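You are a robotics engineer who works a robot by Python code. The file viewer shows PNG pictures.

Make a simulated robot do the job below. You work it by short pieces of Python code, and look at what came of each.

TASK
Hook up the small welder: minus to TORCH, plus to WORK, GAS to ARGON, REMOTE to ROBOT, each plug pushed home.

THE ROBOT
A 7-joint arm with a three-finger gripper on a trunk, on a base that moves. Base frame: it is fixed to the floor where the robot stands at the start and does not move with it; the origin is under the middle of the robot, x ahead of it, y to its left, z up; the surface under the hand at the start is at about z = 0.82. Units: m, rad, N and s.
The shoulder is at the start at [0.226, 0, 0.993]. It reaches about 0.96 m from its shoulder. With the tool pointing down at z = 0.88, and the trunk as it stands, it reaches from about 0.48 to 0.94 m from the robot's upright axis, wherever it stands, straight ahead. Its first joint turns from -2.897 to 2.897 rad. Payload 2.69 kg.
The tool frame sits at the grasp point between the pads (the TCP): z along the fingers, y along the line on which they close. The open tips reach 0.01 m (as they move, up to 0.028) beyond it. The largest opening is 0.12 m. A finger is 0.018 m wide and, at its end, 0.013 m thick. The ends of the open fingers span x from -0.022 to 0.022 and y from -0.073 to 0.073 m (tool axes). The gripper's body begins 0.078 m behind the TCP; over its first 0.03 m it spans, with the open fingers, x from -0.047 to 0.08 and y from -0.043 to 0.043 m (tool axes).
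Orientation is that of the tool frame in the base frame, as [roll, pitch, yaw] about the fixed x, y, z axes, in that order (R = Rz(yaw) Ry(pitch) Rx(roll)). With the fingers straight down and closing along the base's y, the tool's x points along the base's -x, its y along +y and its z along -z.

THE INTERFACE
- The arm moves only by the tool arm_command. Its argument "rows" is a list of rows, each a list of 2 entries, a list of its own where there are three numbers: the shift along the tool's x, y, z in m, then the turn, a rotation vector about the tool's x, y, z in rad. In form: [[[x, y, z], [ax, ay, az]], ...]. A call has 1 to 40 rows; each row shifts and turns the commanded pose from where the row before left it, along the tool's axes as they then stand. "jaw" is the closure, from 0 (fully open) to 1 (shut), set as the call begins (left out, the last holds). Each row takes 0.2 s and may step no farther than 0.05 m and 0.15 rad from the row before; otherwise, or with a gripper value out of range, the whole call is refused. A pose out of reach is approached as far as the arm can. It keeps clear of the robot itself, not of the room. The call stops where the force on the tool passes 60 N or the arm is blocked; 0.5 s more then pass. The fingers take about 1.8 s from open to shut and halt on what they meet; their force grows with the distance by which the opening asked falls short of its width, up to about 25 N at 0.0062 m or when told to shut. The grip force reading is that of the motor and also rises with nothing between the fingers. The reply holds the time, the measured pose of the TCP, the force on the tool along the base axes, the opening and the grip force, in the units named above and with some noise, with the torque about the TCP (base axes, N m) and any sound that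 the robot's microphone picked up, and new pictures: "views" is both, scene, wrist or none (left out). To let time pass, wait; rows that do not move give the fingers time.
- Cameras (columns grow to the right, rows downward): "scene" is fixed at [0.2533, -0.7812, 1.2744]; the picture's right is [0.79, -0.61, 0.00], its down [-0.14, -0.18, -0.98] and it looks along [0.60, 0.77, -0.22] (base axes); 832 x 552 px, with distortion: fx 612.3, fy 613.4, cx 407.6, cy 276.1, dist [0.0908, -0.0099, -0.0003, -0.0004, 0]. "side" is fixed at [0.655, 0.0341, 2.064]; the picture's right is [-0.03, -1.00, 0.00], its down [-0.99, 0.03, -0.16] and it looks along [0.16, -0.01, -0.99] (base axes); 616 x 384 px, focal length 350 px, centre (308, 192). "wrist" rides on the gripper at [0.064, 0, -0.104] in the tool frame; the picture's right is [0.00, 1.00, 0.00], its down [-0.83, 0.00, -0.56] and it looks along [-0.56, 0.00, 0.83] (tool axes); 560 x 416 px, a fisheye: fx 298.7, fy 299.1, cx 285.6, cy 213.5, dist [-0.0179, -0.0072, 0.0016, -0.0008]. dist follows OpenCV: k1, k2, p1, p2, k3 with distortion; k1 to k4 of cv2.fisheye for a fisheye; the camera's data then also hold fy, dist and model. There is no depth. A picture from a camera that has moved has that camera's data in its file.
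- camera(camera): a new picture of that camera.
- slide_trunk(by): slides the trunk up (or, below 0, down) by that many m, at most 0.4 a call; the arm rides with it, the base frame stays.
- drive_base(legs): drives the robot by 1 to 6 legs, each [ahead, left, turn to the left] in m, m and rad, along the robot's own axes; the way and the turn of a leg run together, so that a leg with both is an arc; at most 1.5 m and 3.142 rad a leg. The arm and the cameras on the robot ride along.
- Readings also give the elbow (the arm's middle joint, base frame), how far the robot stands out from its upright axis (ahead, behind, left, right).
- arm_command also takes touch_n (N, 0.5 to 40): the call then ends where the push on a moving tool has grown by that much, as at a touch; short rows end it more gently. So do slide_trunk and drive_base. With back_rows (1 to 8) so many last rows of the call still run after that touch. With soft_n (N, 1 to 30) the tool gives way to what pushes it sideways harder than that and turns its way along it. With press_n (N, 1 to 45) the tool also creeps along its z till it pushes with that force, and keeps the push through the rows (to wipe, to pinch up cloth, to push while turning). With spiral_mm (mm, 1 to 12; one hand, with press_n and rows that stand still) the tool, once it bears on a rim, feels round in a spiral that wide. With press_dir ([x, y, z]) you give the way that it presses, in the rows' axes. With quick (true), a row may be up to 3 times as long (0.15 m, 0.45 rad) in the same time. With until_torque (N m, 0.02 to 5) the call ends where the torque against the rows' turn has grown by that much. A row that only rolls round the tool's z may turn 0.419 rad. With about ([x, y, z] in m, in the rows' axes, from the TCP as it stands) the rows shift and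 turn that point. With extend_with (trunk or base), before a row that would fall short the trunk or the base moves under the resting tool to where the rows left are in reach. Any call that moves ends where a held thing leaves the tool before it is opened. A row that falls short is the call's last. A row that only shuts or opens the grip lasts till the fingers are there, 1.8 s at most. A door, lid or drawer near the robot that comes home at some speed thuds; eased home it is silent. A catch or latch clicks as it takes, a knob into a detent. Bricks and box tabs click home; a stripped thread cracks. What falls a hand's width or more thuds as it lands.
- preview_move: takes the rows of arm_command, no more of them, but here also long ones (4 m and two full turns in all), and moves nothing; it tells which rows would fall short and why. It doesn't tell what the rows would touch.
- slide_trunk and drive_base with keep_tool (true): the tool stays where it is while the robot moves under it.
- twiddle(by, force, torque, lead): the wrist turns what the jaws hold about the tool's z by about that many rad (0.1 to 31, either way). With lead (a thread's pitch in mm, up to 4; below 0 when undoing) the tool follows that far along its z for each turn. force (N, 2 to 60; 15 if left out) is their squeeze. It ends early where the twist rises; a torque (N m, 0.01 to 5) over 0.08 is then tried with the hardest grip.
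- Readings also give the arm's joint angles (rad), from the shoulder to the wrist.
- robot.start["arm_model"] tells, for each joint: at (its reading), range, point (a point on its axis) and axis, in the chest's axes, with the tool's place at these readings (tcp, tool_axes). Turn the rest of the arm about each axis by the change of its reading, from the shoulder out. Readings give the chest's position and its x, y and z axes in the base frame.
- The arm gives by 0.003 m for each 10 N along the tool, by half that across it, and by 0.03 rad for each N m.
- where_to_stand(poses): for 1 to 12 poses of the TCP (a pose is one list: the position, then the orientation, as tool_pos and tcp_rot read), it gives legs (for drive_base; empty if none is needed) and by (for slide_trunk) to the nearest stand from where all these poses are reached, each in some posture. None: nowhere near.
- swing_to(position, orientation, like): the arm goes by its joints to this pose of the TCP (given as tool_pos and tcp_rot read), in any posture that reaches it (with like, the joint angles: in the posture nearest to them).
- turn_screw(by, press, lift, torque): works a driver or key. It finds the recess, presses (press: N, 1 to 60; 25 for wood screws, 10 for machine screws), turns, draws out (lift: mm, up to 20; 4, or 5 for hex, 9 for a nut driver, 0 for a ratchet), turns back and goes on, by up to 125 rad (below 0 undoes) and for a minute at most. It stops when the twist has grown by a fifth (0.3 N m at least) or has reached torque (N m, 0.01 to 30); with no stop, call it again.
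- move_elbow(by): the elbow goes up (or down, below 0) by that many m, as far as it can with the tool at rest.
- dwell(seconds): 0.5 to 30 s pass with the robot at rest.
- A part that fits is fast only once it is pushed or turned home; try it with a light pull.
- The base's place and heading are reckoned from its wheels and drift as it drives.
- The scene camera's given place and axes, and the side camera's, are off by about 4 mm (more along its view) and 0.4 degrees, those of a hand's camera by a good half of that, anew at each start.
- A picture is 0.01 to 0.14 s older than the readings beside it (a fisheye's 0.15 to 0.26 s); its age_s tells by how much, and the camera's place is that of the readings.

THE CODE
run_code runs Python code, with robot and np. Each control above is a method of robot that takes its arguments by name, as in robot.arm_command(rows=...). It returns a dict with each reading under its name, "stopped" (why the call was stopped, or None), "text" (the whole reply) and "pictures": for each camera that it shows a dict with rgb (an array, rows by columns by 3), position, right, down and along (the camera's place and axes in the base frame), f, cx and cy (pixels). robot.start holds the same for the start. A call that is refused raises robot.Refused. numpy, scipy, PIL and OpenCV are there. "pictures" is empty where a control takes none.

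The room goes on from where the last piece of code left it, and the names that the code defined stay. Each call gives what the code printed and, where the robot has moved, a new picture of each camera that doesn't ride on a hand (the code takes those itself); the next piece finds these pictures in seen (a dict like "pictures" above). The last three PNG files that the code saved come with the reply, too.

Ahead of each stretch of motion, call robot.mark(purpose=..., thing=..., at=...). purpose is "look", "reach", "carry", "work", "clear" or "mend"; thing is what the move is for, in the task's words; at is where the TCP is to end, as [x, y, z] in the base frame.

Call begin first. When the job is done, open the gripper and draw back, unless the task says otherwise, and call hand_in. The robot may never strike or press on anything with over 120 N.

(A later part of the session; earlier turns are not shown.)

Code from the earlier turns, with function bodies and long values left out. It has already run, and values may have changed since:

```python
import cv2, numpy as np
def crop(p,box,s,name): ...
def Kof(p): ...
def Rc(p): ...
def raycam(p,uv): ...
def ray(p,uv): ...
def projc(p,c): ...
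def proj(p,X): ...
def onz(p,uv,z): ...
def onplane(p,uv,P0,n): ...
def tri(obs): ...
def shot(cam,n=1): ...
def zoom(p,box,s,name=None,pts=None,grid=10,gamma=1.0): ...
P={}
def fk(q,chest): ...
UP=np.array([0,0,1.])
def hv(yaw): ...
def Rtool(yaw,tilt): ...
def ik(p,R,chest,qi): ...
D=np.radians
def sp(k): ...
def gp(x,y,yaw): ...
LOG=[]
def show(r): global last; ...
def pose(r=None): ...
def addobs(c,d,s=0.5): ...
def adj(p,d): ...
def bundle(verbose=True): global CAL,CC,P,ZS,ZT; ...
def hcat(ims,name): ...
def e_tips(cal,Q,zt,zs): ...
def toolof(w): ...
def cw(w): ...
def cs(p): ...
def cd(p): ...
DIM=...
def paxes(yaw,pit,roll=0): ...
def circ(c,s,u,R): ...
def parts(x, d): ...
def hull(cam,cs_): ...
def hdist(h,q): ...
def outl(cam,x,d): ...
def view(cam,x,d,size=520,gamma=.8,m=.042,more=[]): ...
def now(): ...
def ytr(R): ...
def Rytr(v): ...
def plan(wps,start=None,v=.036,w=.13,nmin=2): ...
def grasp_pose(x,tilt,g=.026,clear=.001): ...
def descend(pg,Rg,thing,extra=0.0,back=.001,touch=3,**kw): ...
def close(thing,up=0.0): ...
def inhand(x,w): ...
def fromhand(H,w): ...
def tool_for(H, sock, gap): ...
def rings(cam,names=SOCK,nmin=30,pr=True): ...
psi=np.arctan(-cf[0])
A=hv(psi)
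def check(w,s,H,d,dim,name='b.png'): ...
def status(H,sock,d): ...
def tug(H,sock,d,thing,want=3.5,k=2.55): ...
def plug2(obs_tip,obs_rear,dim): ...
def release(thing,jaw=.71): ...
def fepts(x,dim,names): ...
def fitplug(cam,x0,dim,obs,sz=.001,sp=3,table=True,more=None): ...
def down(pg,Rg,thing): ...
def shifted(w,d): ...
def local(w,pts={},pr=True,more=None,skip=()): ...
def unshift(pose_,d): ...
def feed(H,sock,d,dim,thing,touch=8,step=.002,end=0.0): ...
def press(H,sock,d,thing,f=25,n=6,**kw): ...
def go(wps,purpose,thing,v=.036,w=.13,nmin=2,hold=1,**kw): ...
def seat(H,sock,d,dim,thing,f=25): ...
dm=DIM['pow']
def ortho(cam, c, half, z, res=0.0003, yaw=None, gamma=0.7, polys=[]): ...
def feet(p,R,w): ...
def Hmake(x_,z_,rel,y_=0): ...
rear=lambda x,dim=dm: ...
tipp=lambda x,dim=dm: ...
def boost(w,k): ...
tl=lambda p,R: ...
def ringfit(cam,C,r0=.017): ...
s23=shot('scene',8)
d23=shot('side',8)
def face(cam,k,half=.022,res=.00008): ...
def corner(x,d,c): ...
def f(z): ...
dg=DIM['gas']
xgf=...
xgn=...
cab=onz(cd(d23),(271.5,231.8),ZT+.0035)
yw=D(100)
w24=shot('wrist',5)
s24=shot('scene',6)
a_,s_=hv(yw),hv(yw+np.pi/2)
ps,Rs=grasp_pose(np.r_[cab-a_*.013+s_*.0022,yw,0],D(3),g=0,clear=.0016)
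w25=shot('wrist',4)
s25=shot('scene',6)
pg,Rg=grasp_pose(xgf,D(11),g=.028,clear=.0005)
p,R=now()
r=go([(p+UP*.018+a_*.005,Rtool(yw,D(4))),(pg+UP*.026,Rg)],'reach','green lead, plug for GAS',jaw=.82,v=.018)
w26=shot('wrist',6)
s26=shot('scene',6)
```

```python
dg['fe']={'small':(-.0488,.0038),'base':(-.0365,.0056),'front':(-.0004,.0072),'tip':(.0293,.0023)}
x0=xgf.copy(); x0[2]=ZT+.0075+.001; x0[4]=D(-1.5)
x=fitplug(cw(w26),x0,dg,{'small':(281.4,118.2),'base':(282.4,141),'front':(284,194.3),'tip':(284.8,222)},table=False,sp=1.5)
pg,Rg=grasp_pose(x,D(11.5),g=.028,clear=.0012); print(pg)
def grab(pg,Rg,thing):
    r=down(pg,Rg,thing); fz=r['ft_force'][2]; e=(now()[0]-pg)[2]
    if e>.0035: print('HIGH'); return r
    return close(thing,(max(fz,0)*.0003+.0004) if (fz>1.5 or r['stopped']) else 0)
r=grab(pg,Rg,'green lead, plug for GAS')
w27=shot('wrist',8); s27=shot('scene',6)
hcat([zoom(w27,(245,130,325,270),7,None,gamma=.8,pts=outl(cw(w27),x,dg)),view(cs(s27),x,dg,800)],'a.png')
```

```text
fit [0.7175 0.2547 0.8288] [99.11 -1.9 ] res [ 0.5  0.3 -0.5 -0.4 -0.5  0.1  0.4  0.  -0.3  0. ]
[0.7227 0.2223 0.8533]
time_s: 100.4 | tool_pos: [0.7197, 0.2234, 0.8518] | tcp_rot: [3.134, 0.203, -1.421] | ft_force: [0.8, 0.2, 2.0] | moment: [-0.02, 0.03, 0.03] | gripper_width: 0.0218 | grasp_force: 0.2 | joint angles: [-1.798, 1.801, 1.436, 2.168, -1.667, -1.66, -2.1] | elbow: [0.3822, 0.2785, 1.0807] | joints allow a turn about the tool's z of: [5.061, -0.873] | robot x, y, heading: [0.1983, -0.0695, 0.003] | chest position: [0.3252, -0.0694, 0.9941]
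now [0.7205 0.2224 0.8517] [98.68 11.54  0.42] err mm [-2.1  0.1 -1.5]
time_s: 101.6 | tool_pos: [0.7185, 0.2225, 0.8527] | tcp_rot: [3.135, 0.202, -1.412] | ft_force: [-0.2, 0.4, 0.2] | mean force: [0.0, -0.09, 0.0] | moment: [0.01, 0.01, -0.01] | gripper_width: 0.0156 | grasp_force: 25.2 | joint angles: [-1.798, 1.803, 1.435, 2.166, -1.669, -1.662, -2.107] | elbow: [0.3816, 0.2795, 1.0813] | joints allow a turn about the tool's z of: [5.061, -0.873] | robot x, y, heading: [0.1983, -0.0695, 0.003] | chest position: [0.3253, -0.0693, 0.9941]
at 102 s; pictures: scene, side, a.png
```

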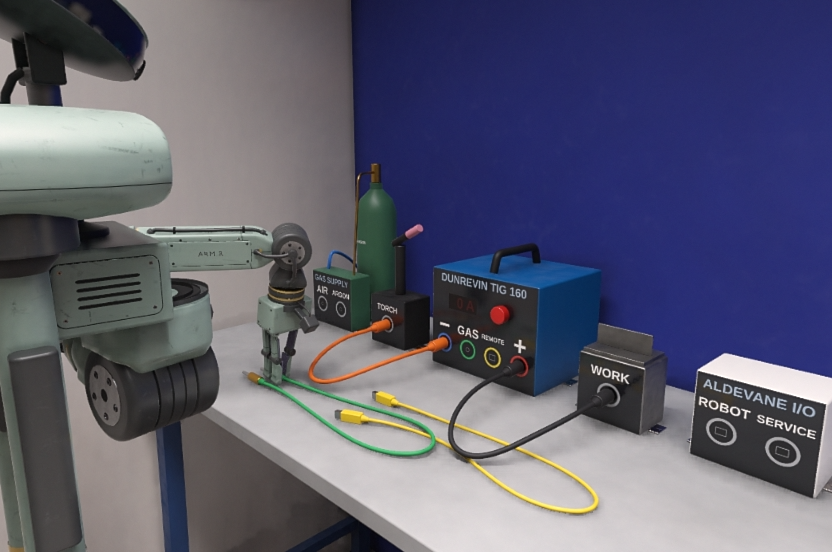

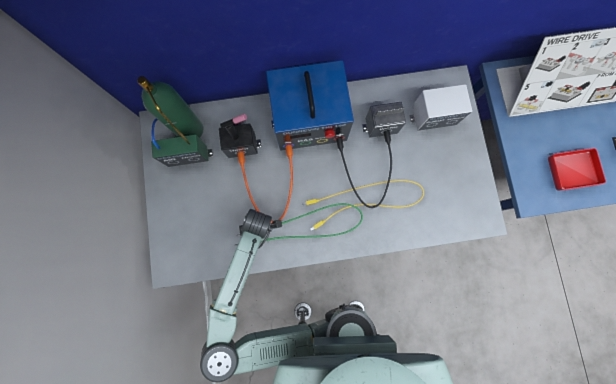

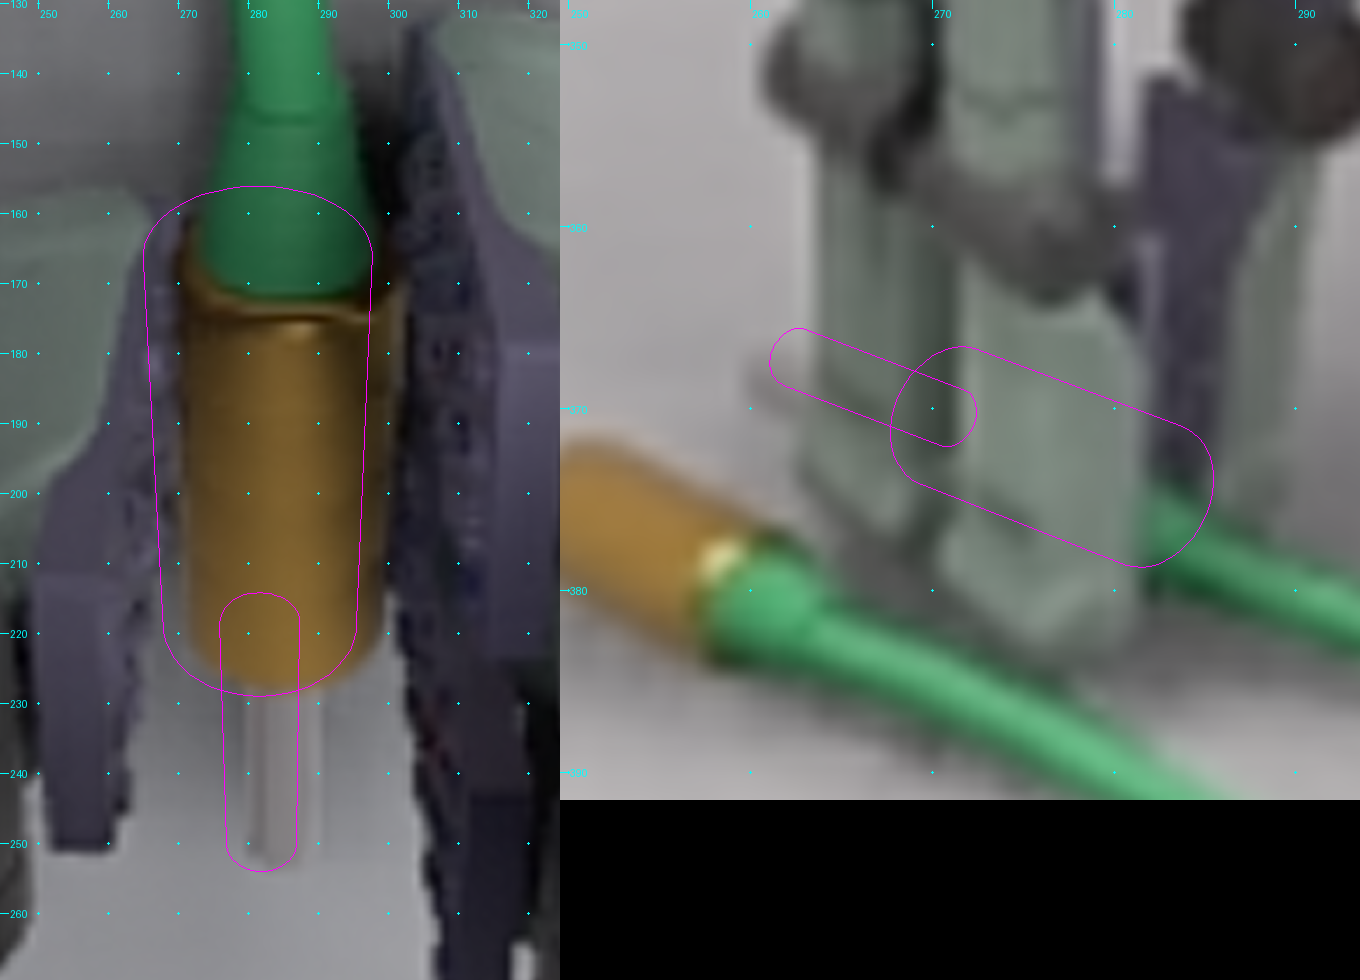

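```python
H=Hmake(-.028,.031,D(13.4)); p,R=now()
pt,Rt=tool_for(H,P['gas']+UP*.0005,dg['l']+.018); print(pt)
r=go([(p+[0,-.004,.05],Rtool(D(97),D(11))),(np.array([.83,.125,.955]),Rtool(D(56),D(11))),(np.array([.915,.035,.925]),Rtool(D(17),D(12.5))),(pt,Rt)],'carry','green lead, plug to GAS',v=.03)
w28=shot('wrist',8); s28=shot('scene',10); dl=local(w28); check(w28,s28,H,dl,dg); status(H,'gas',dl)
hcat([zoom(w28,(245,130,325,290),6,None,gamma=.6),zoom(s28,(425,335,480,375),20,None,gamma=.7)],'a.png')
```

```text
[0.9418 0.0233 0.8924]
time_s: 105.3 | tool_pos: [0.9396, 0.0225, 0.8918] | tcp_rot: [-3.141, 0.24, -3.026] | ft_force: [-0.3, 0.6, -1.0] | moment: [0.0, -0.01, 0.03] | gripper_width: 0.0156 | grasp_force: 24.7 | joint angles: [-1.141, 1.737, 1.361, 1.874, -1.607, -1.562, -0.871] | elbow: [0.6059, 0.2365, 1.0599] | joints allow a turn about the tool's z of: [3.84, -2.094] | robot x, y, heading: [0.1983, -0.0695, 0.003] | chest position: [0.3252, -0.0694, 0.9943]
17 rows; now [0.9404 0.0227 0.8925] [ 6.69 13.87 -0.21] err mm [-1.4 -0.6  0.1] deg [-0.09  0.47 -0.21]
local shift ahead,left,up mm [-0.45 -0.75  0.32] rot deg [ 0.04 -0.01  0.05] [('gas', 53, [-0.0, -0.0], np.float64(17.13)), ('plus', 53, [-0.0, 0.0], np.float64(17.24)), ('torch', 45, [0.3, 0.2], np.float64(17.2))] []
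  gap,left,up mm [48.74 -1.3   1.18] yaw,pitch,roll [-0.04  0.48 -0.17] F ahead,left,up [-0.2  0.6 -1. ] stopped None
at 105 s; pictures: scene, side, b.png, a.png
```

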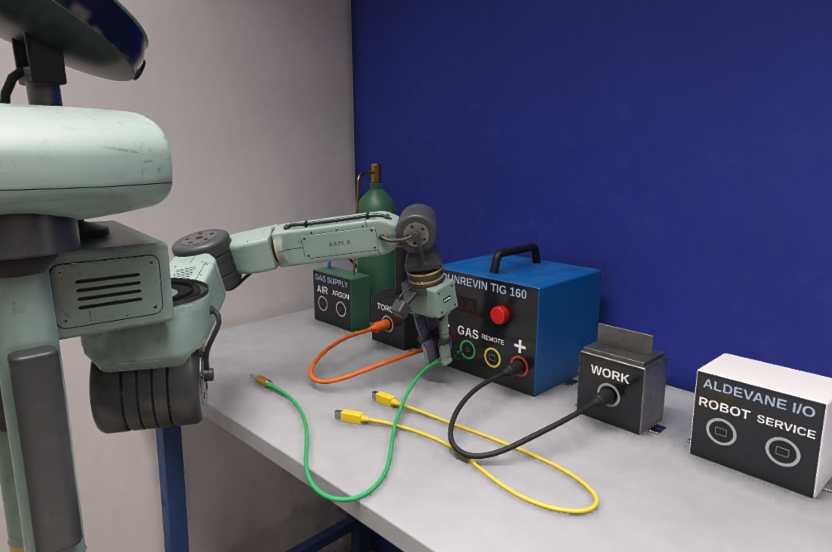

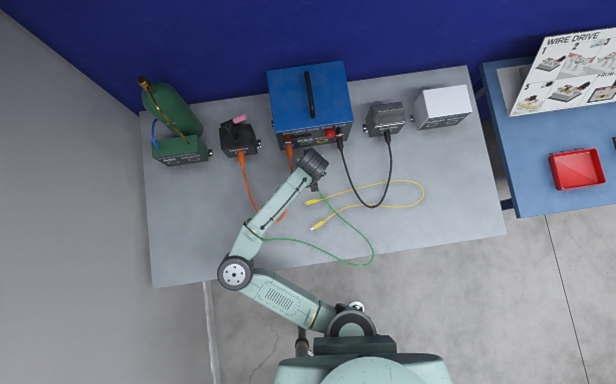

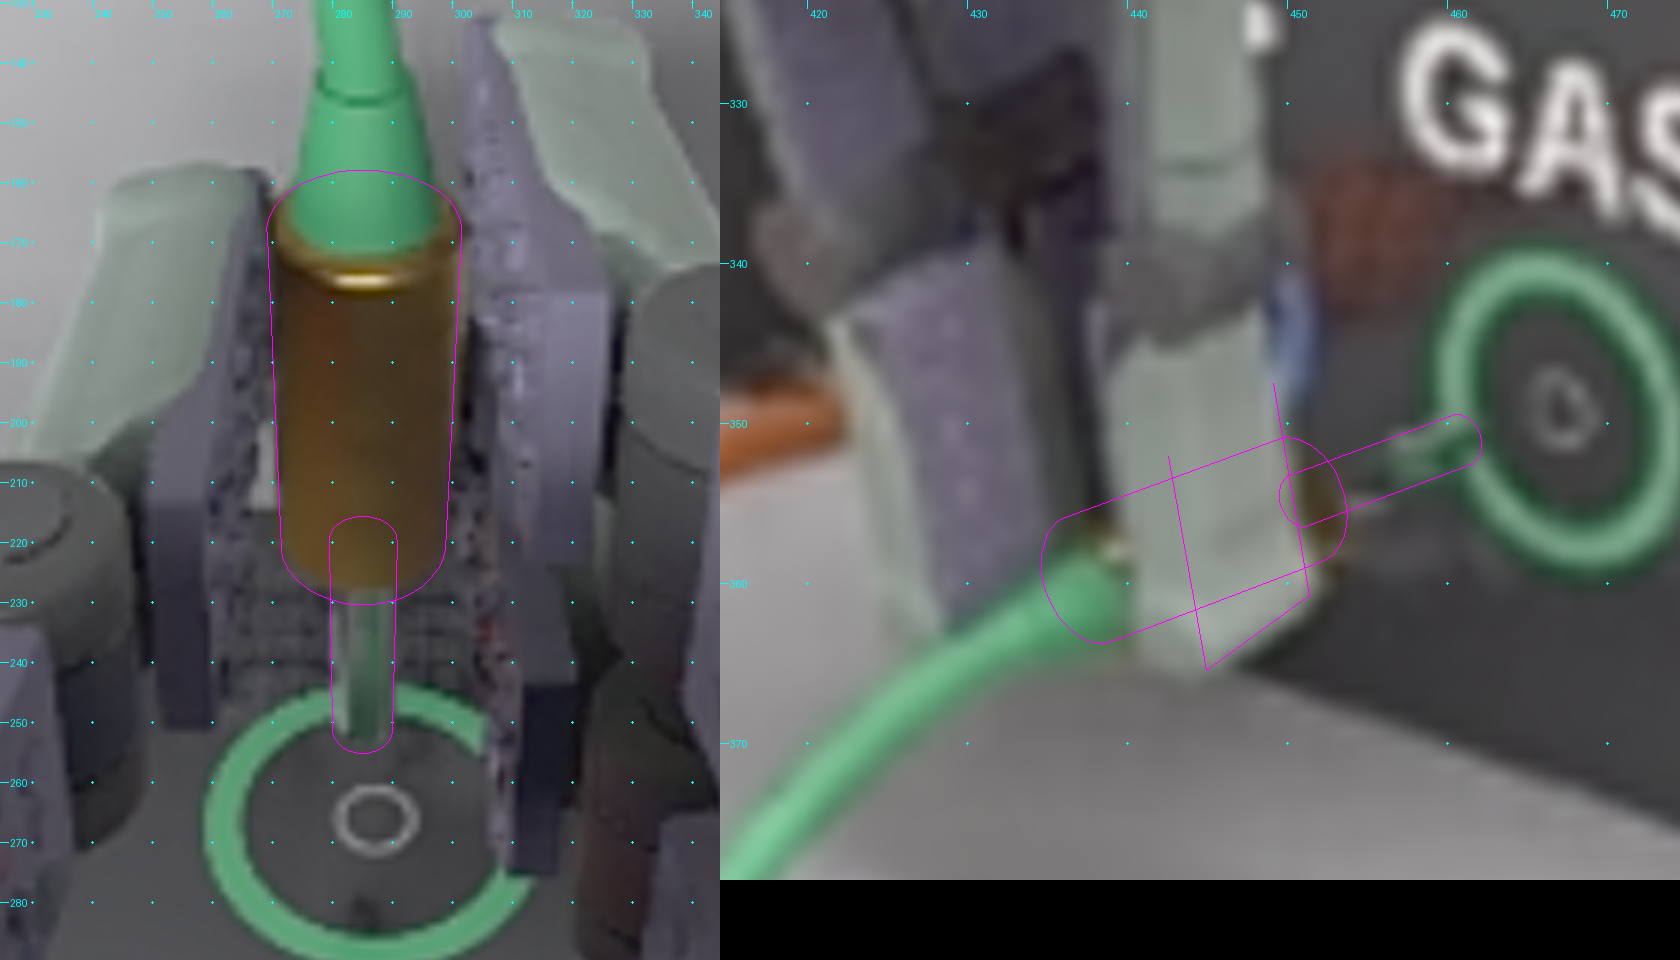

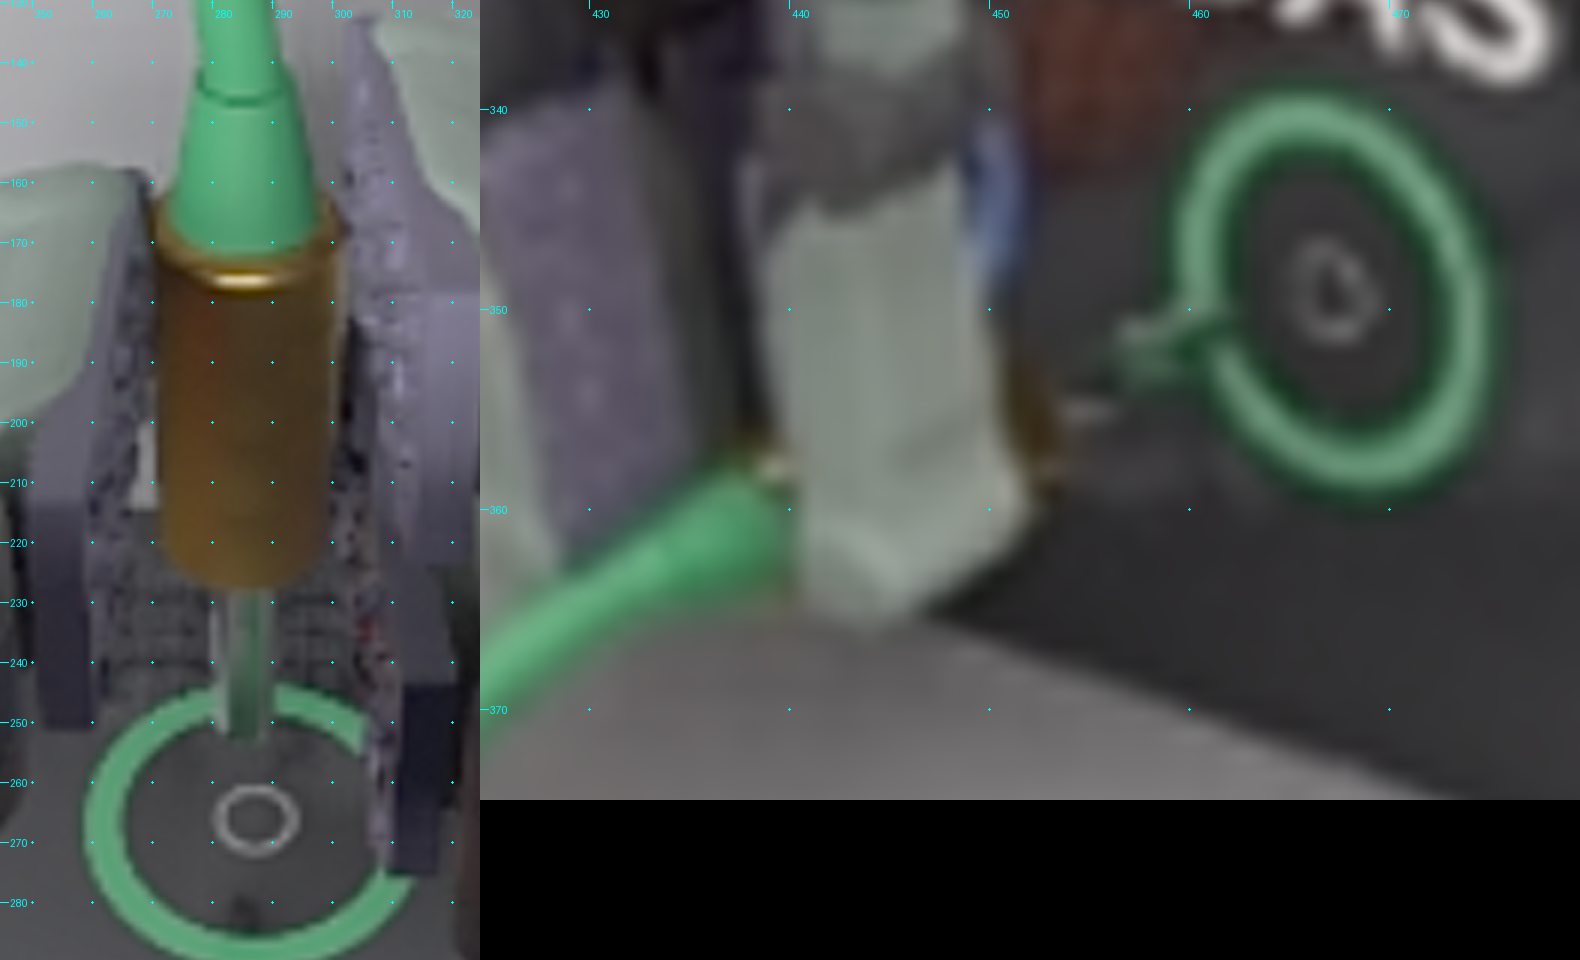

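```python
ww=shifted(w28,dl); x0=fromhand(H,ww); print(proj(cs(s28),rear(x0,dg)),proj(cs(s28),tipp(x0,dg)))
x=fitplug(cw(ww),x0,dg,{'small':(284.8,147),'base':(285,172.7),'front':(285,228.3),'tip':(284.8,253.6)},table=False,sz=.002,sp=2,more=lambda x:np.r_[proj(cs(s28),rear(x,dg))-[437.6,360.6],proj(cs(s28),tipp(x,dg))-[460.5,351.6]]/.5)
H=inhand(x,ww); print(H,np.degrees(np.arcsin(H[1][2,0]))); status(H,'gas',dl)
def seat(H,sock,d,dim,thing,f=25,touch=7,step=.002):
    g=feed(H,sock,d,dim,thing,touch=touch,step=step)
    if g>min(dim['l']-.0035,.011): print('NOT IN'); return False
    g=press(H,sock,d,thing,f)
    if 'heard' not in last['text'] and 'heard' not in LOG[-2]['text']: print('NO SNAP'); return False
    if np.array(last['ft_force'])@A>-18: print('LOW FORCE'); return False
    tug(H,sock,d,thing+', light pull',2.5); return True
seat(H,'gas',dl,dg,'green plug into GAS',25,touch=6,step=.0025)
w29=shot('wrist',8); s29=shot('scene',8); d29=shot('side',8); dd=local(w29); check(w29,s29,H,dd,dg,'c.png'); status(H,'gas',dd)
```

```text
[437.595  359.7303] [460.8972 351.0187]
fit [0.974  0.0258 0.8689] [6.86 1.01] res [ 0.3  0.8 -0.3 -0.8 -0.3 -0.4  0.3  0.1  0.3 -0.3 -0.2 -0.7  0.5 -0.8]
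(array([-0.0275, -0.0001,  0.0314]), array([[-0.9749,  0.0014, -0.2227],
       [ 0.0021,  1.    , -0.0029],
       [ 0.2227, -0.0033, -0.9749]])) 12.868202419549277
  gap,left,up mm [49.14 -1.39  0.64] yaw,pitch,roll [0.09 1.01 0.  ] F ahead,left,up [-0.2  0.6 -1. ] stopped None
time_s: 108.9 | tool_pos: [0.9782, 0.0281, 0.8935] | tcp_rot: [-3.139, 0.209, -3.025] | ft_force: [0.7, -0.9, -0.3] | moment: [0.01, -0.03, -0.06] | gripper_width: 0.0156 | grasp_force: 24.7 | joint angles: [-1.051, 1.742, 1.389, 1.703, -1.618, -1.578, -0.789] | elbow: [0.6313, 0.221, 1.0609] | joints allow a turn about the tool's z of: [3.665, -2.269] | robot x, y, heading: [0.1984, -0.0695, 0.003] | chest position: [0.3253, -0.0693, 0.994] | stopped in row 15: the force on the tool changed by as much as was asked; the commanded pose now lies on the row's line, as far along as the tool got
  gap,left,up mm [12.41 -0.38  0.75] yaw,pitch,roll [ 0.17 -0.82  0.04] F ahead,left,up [ 0.6 -1.  -0.3] stopped stopped in row 15: the force on the tool changed by as much as was asked; the commanded pose now lies on the row's line, as far along as the tool got
NOT IN
local shift ahead,left,up mm [ 0.01 -0.4  -0.21] rot deg [-0.01  0.    0.03] [('remote', 52, [-0.0, -0.0], np.float64(17.17)), ('plus', 52, [0.0, 0.0], np.float64(17.24))] []
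  gap,left,up mm [11.96 -0.05  0.21] yaw,pitch,roll [ 0.15 -0.82 -0.  ] F ahead,left,up [ 0.6 -1.  -0.3] stopped stopped in row 15: the force on the tool changed by as much as was asked; the commanded pose now lies on the row's line, as far along as the tool got
at 109 s; pictures: scene, side, c.png
```

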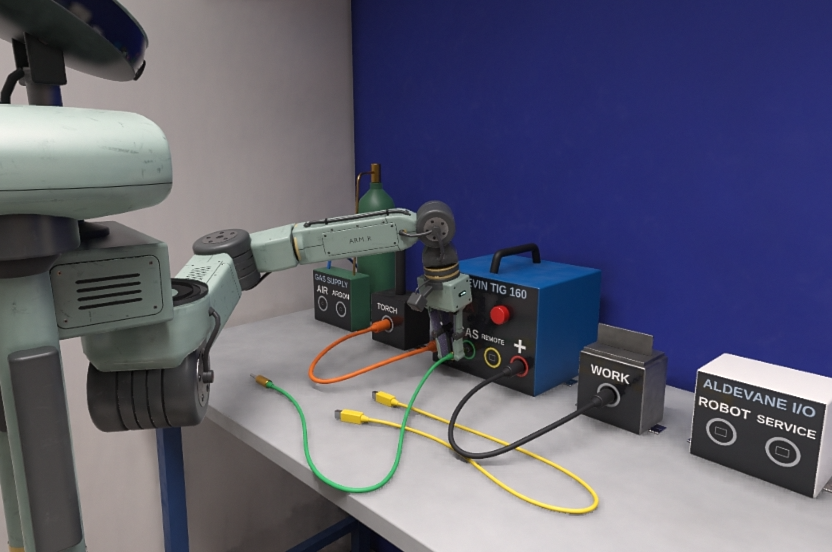

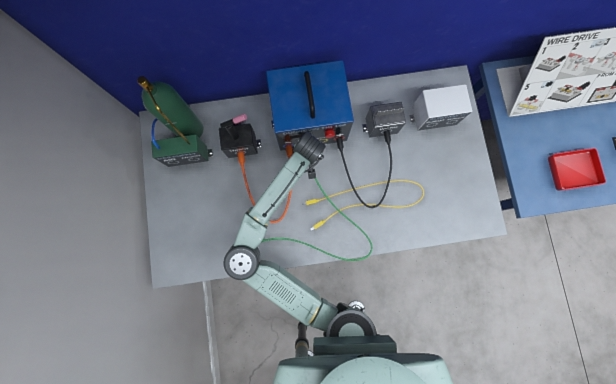

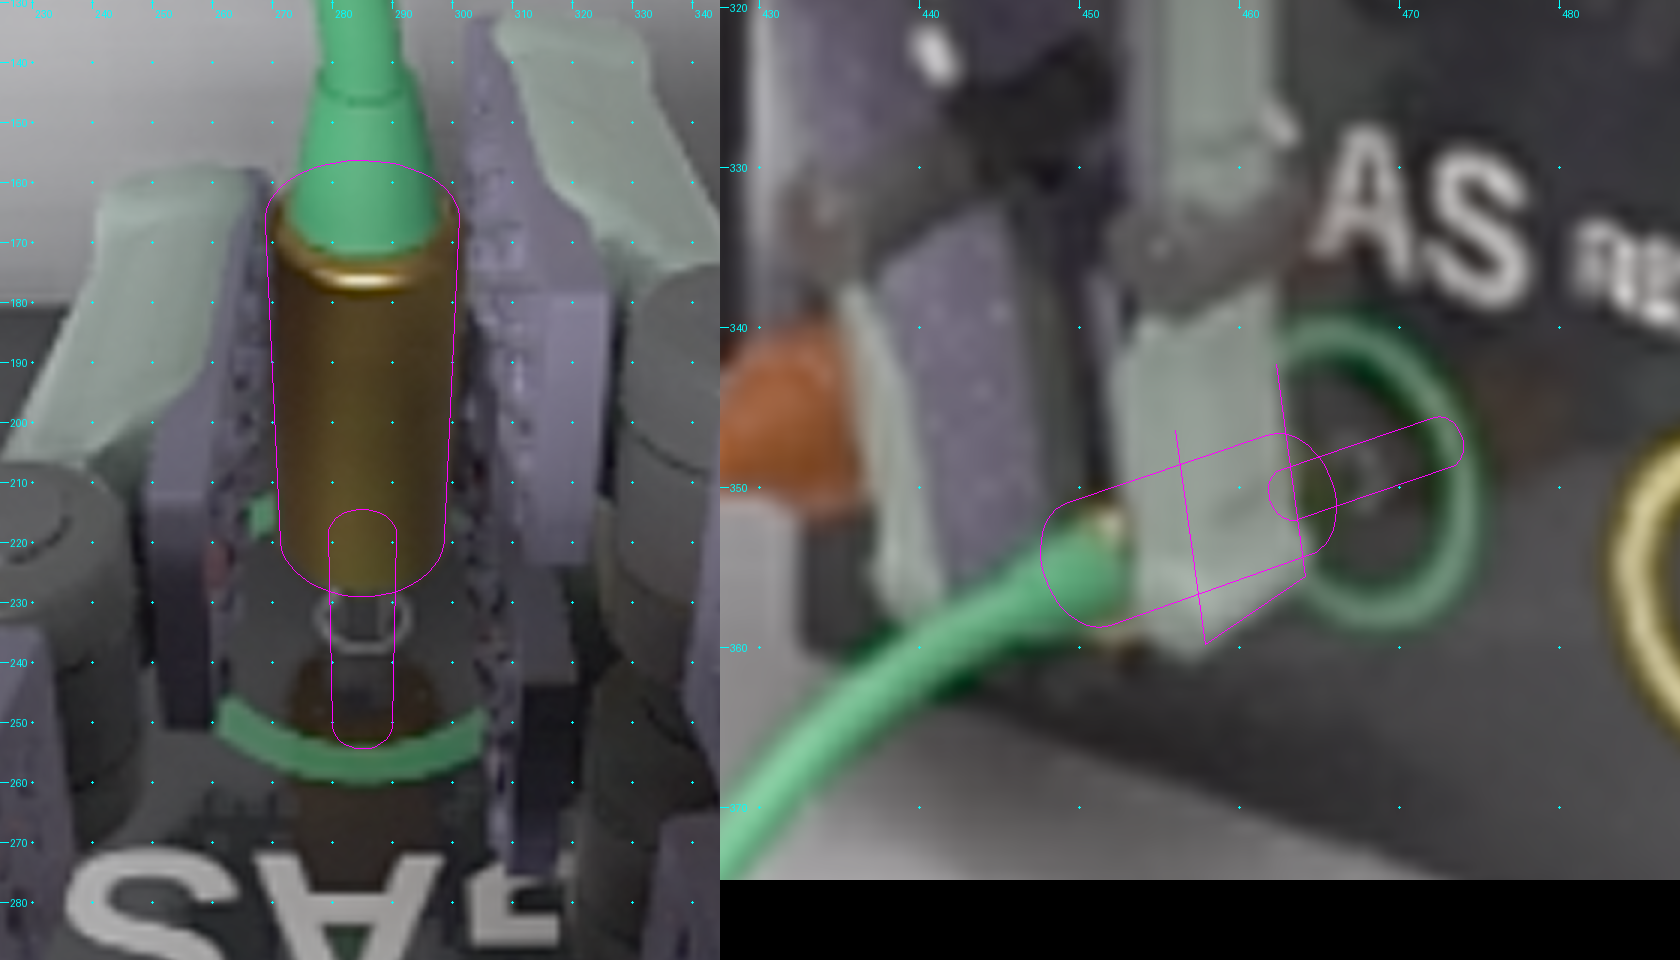

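```python
g=press(H,'gas',dd,'green plug into GAS',22,9)
w30=shot('wrist',8); s30=shot('scene',8); d30=shot('side',8); dd=local(w30); check(w30,s30,H,dd,dg,'c.png'); status(H,'gas',dd)
hcat([zoom(s30,(235,358,295,403),15,None,gamma=.8),zoom(d30,(222,220,272,252),18,None,gamma=.8)],'a.png')
```

```text
time_s: 111.2 | tool_pos: [0.9901, 0.0297, 0.8935] | tcp_rot: [-3.141, 0.205, -3.026] | ft_force: [-15.2, -0.8, -0.2] | mean force: [-10.38, -0.97, -0.35] | moment: [-0.02, 0.4, -0.03] | gripper_width: 0.0156 | grasp_force: 24.5 | joint angles: [-1.018, 1.737, 1.396, 1.646, -1.611, -1.585, -0.759] | elbow: [0.6426, 0.2132, 1.0582] | joints allow a turn about the tool's z of: [3.665, -2.269] | robot x, y, heading: [0.1983, -0.0695, 0.003] | chest position: [0.3273, -0.0693, 0.9935] | heard: snap
  gap,left,up mm [-0.84 -0.33 -0.69] yaw,pitch,roll [-0.05 -1.22  0.12] F ahead,left,up [-10.4   0.3  -0.4] stopped None
local shift ahead,left,up mm [ 0.76 -0.67 -0.41] rot deg [-0.05 -0.   -0.01] [('remote', 63, [0.0, -0.0], np.float64(17.06)), ('plus', 50, [-0.4, 0.2], np.float64(17.15))] []
  gap,left,up mm [-1.59 -0.65 -0.89] yaw,pitch,roll [-0.09 -1.21  0.08] F ahead,left,up [-10.4   0.3  -0.4] stopped None
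at 111 s; pictures: scene, side, c.png, a.png
```

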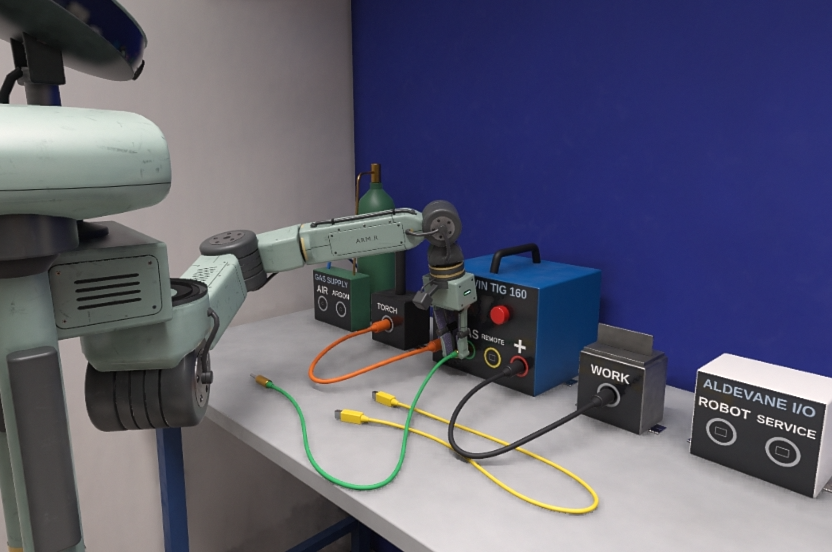

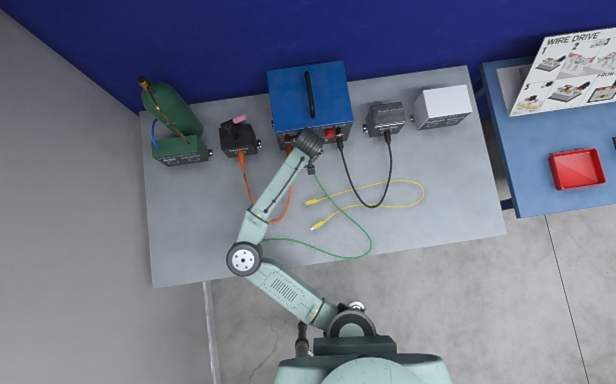

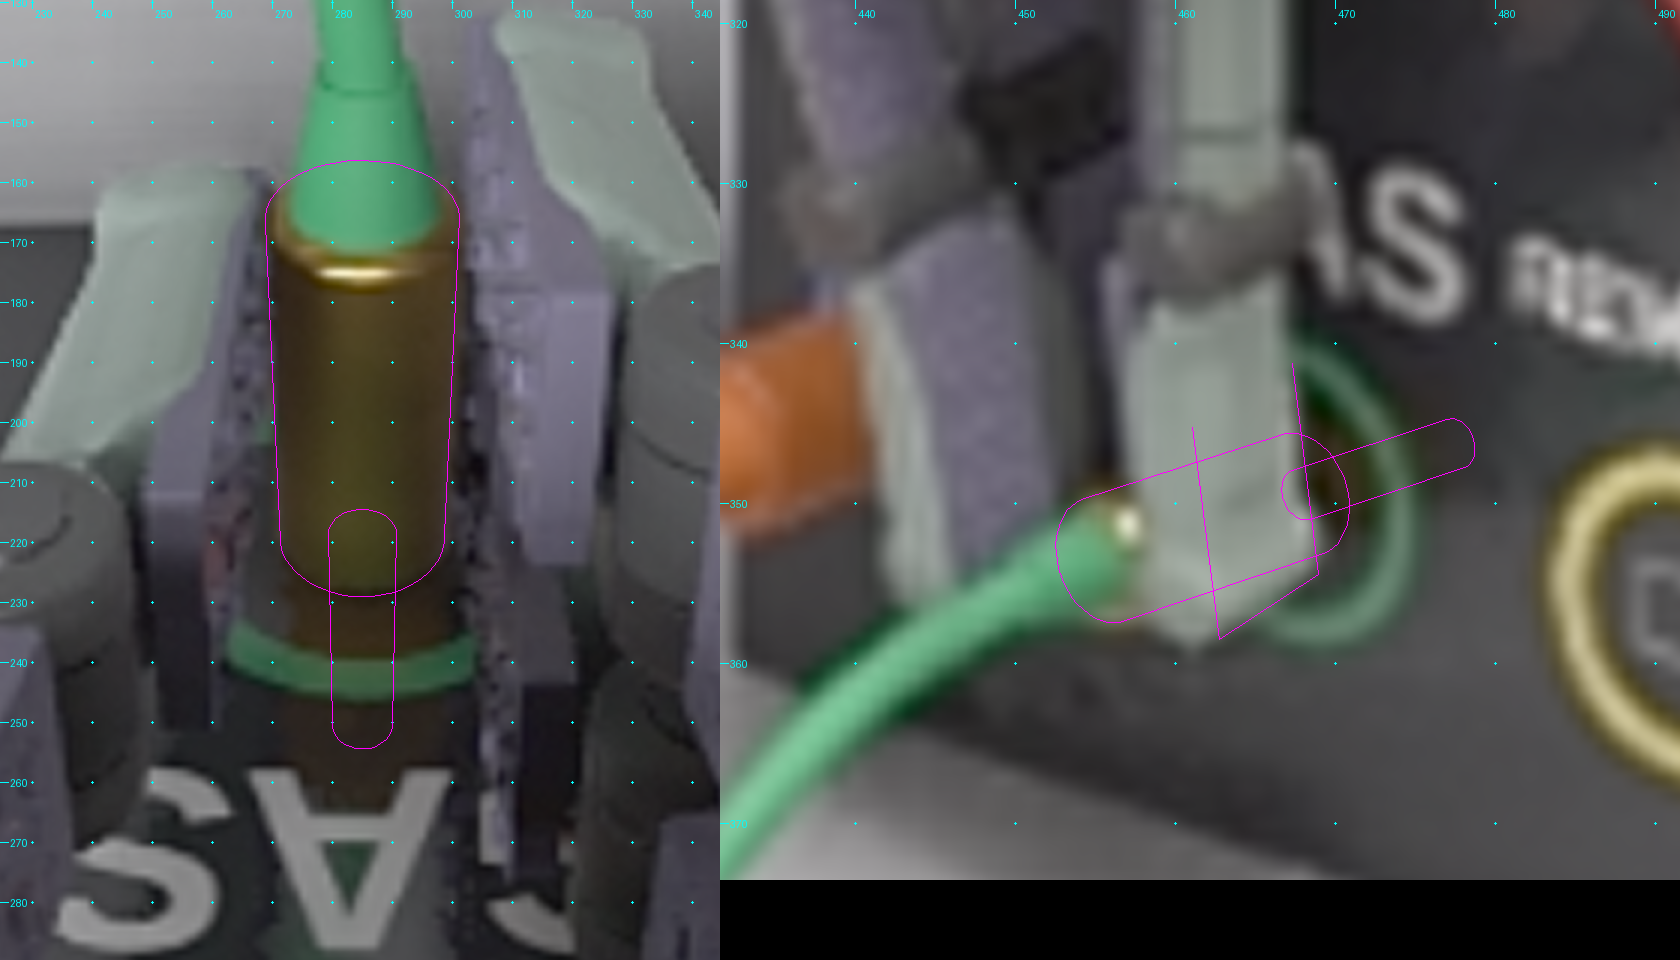

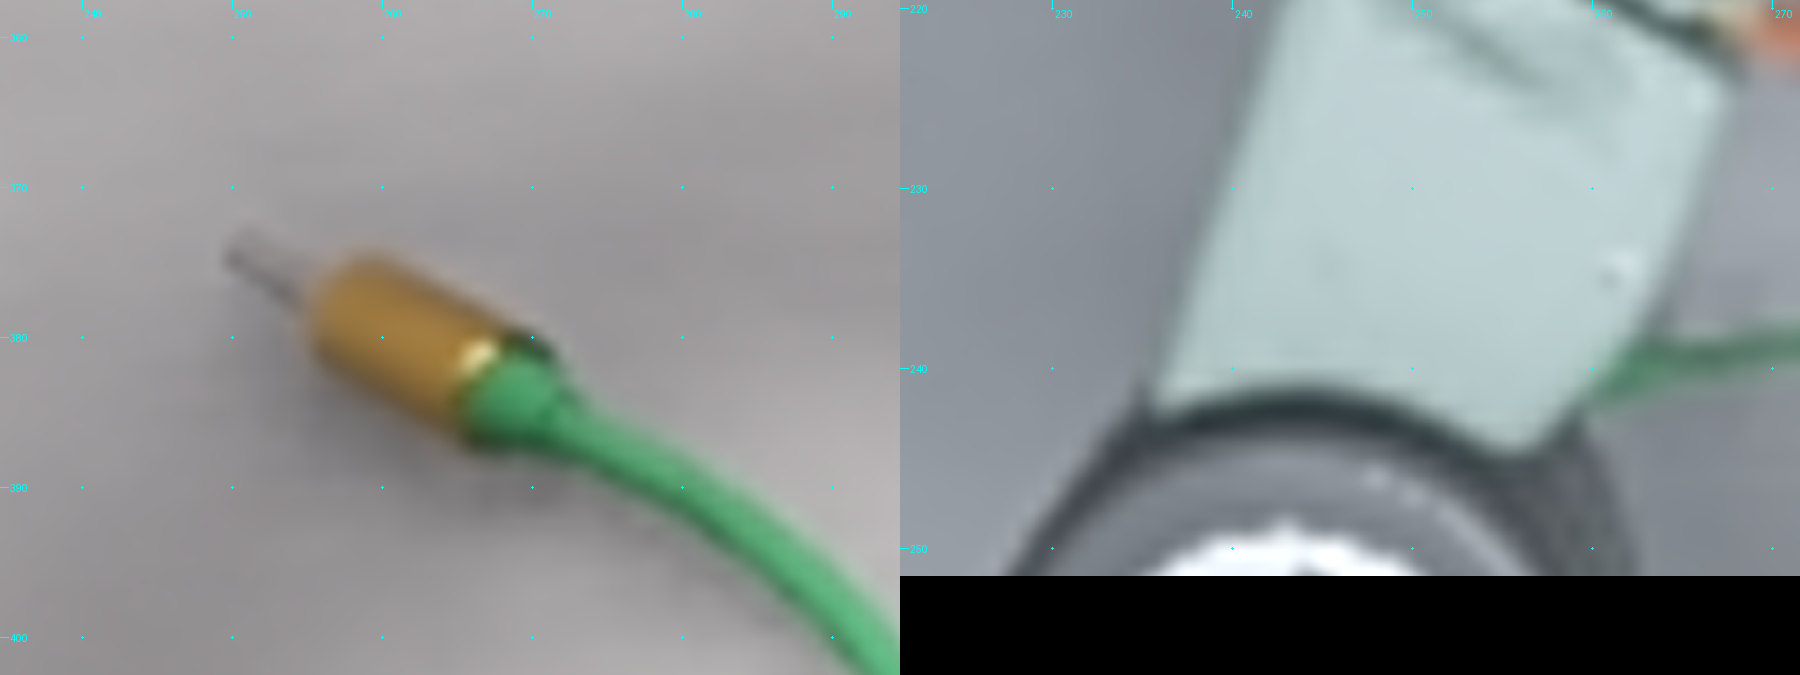

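```python
g=tug(H,'gas',dd,'green plug in GAS, light pull',2.5)
B=onz(cs(s30),(268.2,383.8),.8275); T=onz(cs(s30),(250.7,374.2),.8257); d=T-B; xg=np.r_[B+d/np.linalg.norm(d)*.036,np.arctan2(d[1],d[0]),D(-1.5)]; print(xg[:3],np.degrees(xg[3]),np.linalg.norm(d))
if g<1 and np.array(last['mean force'])@A>.8:
    release('green plug in GAS',jaw=.765)
    pg,Rg=grasp_pose(xg,D(9),g=.028,clear=.0005)
    r=go([(np.array([.80,.115,.925]),Rtool(D(55),D(10))),(pg+UP*.03,Rg)],'reach','green lead, plug for ARGON')
    w31=shot('wrist',6); s31=shot('scene',6)
    hcat([view(cw(w31),xg,dg,900,gamma=.9,m=.05),view(cs(s31),np.r_[P['gas'],psi,0],dg,700,gamma=.7)],'a.png')
```

```text
time_s: 112.1 | tool_pos: [0.9898, 0.0297, 0.8933] | tcp_rot: [-3.14, 0.219, -3.029] | ft_force: [3.6, 0.5, -0.2] | mean force: [3.62, 0.47, -0.69] | moment: [0.0, 0.0, 0.0] | gripper_width: 0.0156 | grasp_force: 25.0 | joint angles: [-1.028, 1.733, 1.389, 1.665, -1.599, -1.576, -0.77] | elbow: [0.6427, 0.2213, 1.0572] | joints allow a turn about the tool's z of: [3.665, -2.269] | robot x, y, heading: [0.1985, -0.0695, 0.003] | chest position: [0.3269, -0.0683, 0.9939]
  gap,left,up mm [-0.81 -0.87 -0.45] yaw,pitch,roll [-0.08 -0.32  0.11] F ahead,left,up [ 3.7  0.  -0.7] stopped None
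[0.6843 0.2368 0.8265] 93.61267854448957 0.06756644663803345
time_s: 114.0 | tool_pos: [0.9663, 0.0269, 0.9323] | tcp_rot: [-3.14, 0.221, -3.029] | ft_force: [-0.6, -0.8, 0.0] | moment: [0.01, 0.01, -0.01] | gripper_width: 0.0278 | grasp_force: 0.1 | joint angles: [-1.066, 1.782, 1.321, 1.712, -1.662, -1.63, -0.792] | elbow: [0.6236, 0.2202, 1.0777] | joints allow a turn about the tool's z of: [3.665, -2.269] | robot x, y, heading: [0.1984, -0.0695, 0.003] | chest position: [0.3258, -0.0682, 0.9933]
time_s: 117.5 | tool_pos: [0.6852, 0.2059, 0.882] | tcp_rot: [3.138, 0.159, -1.514] | ft_force: [0.2, 0.1, 0.2] | moment: [-0.03, -0.01, 0.02] | gripper_width: 0.0278 | grasp_force: 0.0 | joint angles: [-1.904, 1.78, 1.304, 2.248, -1.759, -1.712, -1.998] | elbow: [0.3439, 0.2709, 1.0759] | joints allow a turn about the tool's z of: [4.887, -1.047] | robot x, y, heading: [0.1983, -0.0695, 0.003] | chest position: [0.3267, -0.0687, 0.9935]
15 rows; now [0.686  0.2056 0.8822] [93.29  9.06  0.13] err mm [-0.3  0.6  0.4] deg [-0.33  0.06  0.13]
at 117 s; pictures: scene, side, a.png
```

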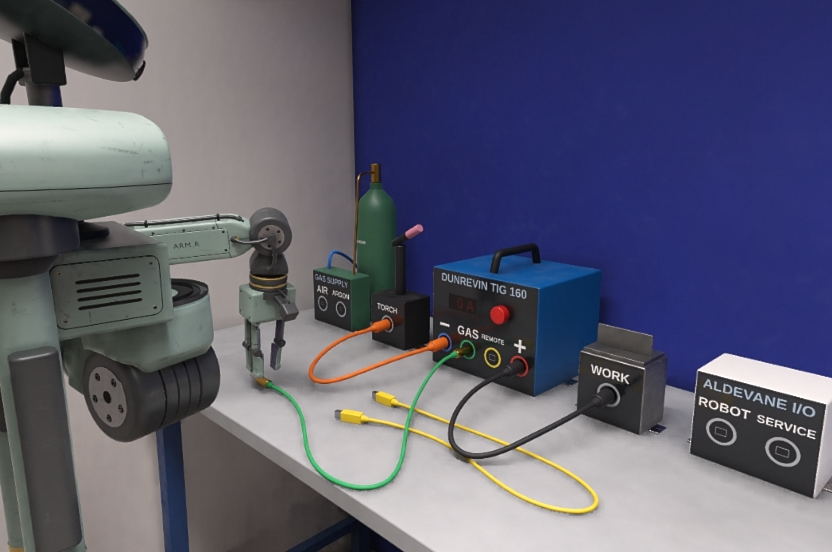

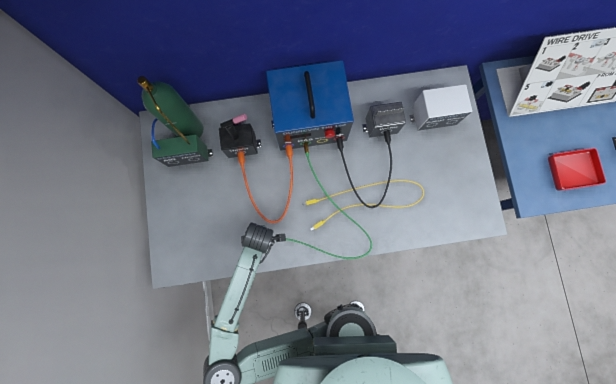

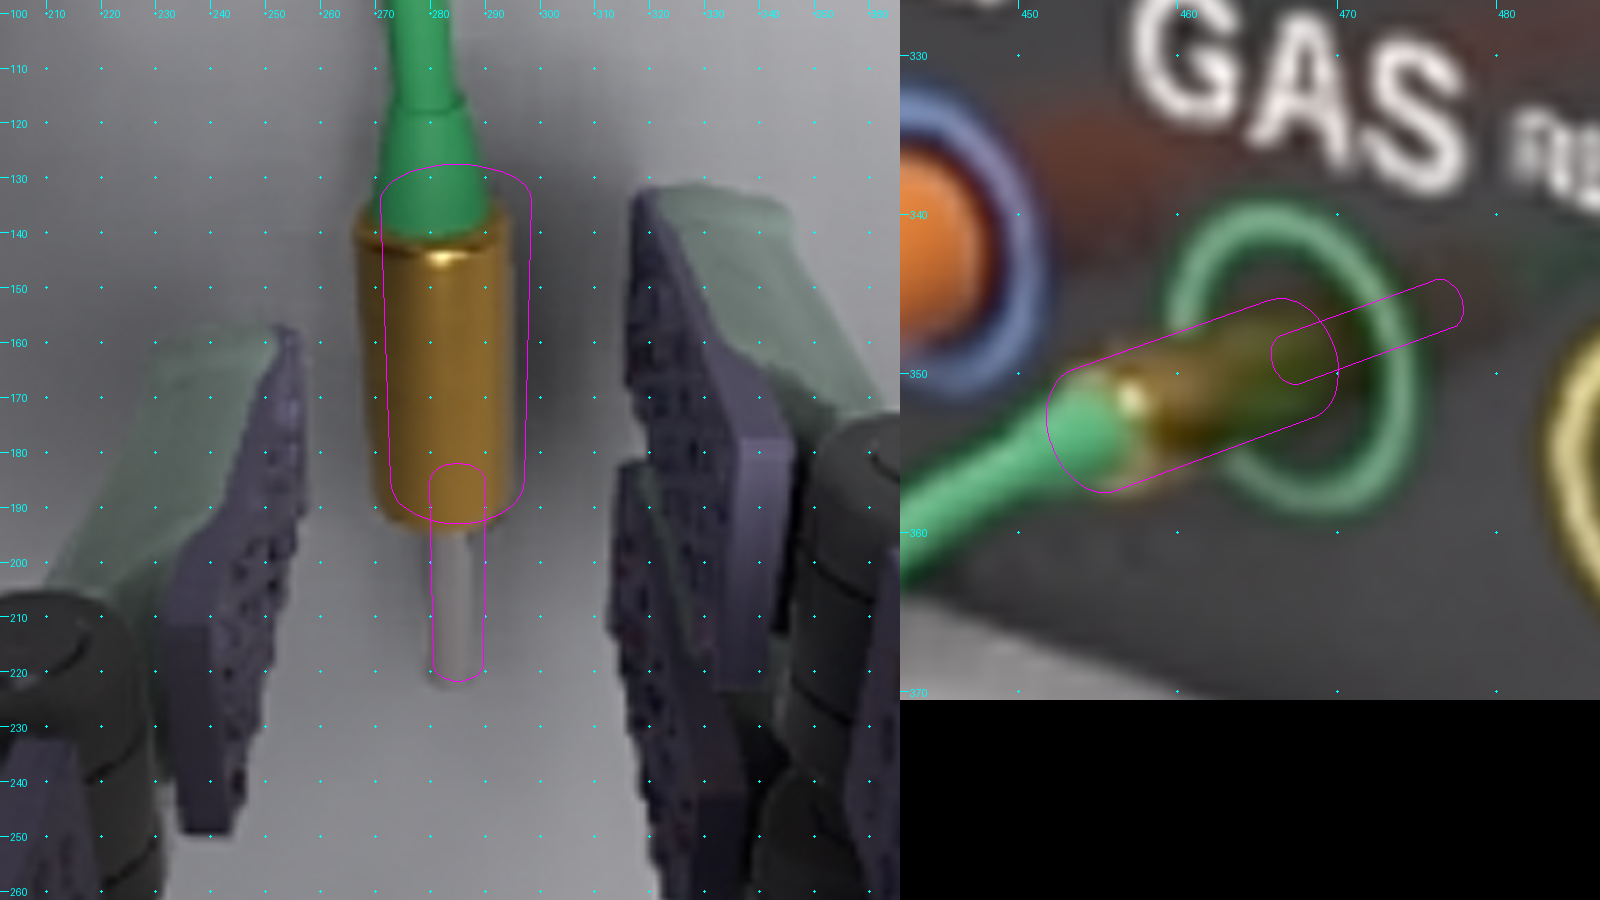

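```python
x0=xg.copy(); x0[2]=ZT+.0075
x=fitplug(cw(w31),x0,dg,{'small':(279,118.5),'base':(280,141),'front':(282.3,194.6),'tip':(283.6,222.7)},table=False,sp=1.5)
pg,Rg=grasp_pose(x,D(9),g=.028,clear=.0008); print(pg)
r=grab(pg,Rg,'green lead, plug for ARGON')
p,R=now(); wps=[(p+[0,.01,.05],Rtool(D(95),D(12))),(np.array([.725,.43,1.09]),Rtool(D(78),D(25)))]
t=robot.preview_move(rows=plan(wps))['text']; print(t)
if .0145<r['gripper_width']<.0165 and 'every' in t:
    r=go(wps,'carry','green lead, plug to ARGON',v=.03,hold=0)
s32=shot('scene',6); d32=shot('side',6)
zoom(s32,(270,330,480,470),7,'a.png',gamma=.8)
```

```text
fit [0.6859 0.2375 0.8278] [94.99 -2.23] res [ 0.3  0.3 -0.2 -0.3 -0.3 -0.3  0.3  0.3 -0.5  0.1]
[0.6887 0.206  0.8522]
time_s: 119.2 | tool_pos: [0.6898, 0.2075, 0.8517] | tcp_rot: [3.141, 0.153, -1.477] | ft_force: [0.6, 0.2, -0.7] | moment: [0.01, 0.01, 0.01] | gripper_width: 0.0278 | grasp_force: 0.1 | joint angles: [-1.894, 1.742, 1.374, 2.262, -1.693, -1.681, -2.046] | elbow: [0.3481, 0.2786, 1.0623] | joints allow a turn about the tool's z of: [5.061, -0.873] | robot x, y, heading: [0.1983, -0.0695, 0.003] | chest position: [0.3268, -0.0687, 0.9935]
now [0.6893 0.2062 0.853 ] [95.54  8.75 -0.11] err mm [0.6 0.2 0.8]
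time_s: 119.9 | tool_pos: [0.6897, 0.2074, 0.8516] | tcp_rot: [3.141, 0.153, -1.477] | ft_force: [-0.1, -0.3, -0.1] | mean force: [-0.35, 0.01, -0.17] | moment: [-0.01, 0.01, 0.01] | gripper_width: 0.0162 | grasp_force: 24.8 | joint angles: [-1.894, 1.742, 1.374, 2.262, -1.693, -1.681, -2.046] | elbow: [0.3481, 0.2786, 1.0623] | joints allow a turn about the tool's z of: [5.061, -0.873] | robot x, y, heading: [0.1983, -0.0695, 0.003] | chest position: [0.3268, -0.0687, 0.9935]
every row is in reach
time_s: 123.1 | tool_pos: [0.7262, 0.4286, 1.0889] | tcp_rot: [3.135, 0.437, -1.788] | ft_force: [0.2, -0.5, -0.5] | moment: [0.02, 0.02, 0.0] | gripper_width: 0.0162 | grasp_force: 24.8 | joint angles: [-1.775, 1.944, 1.138, 1.487, -1.515, -1.831, -1.086] | elbow: [0.391, 0.2616, 1.1379] | joints allow a turn about the tool's z of: [0.873, -1.92] | robot x, y, heading: [0.1983, -0.0695, 0.003] | chest position: [0.3279, -0.069, 0.994]
14 rows; now [0.7264 0.4278 1.0888] [77.69 25.18  0.33] err mm [ 1.4 -2.2 -1.2] deg [-0.31  0.18  0.33]
at 123 s; pictures: scene, side, a.png
```

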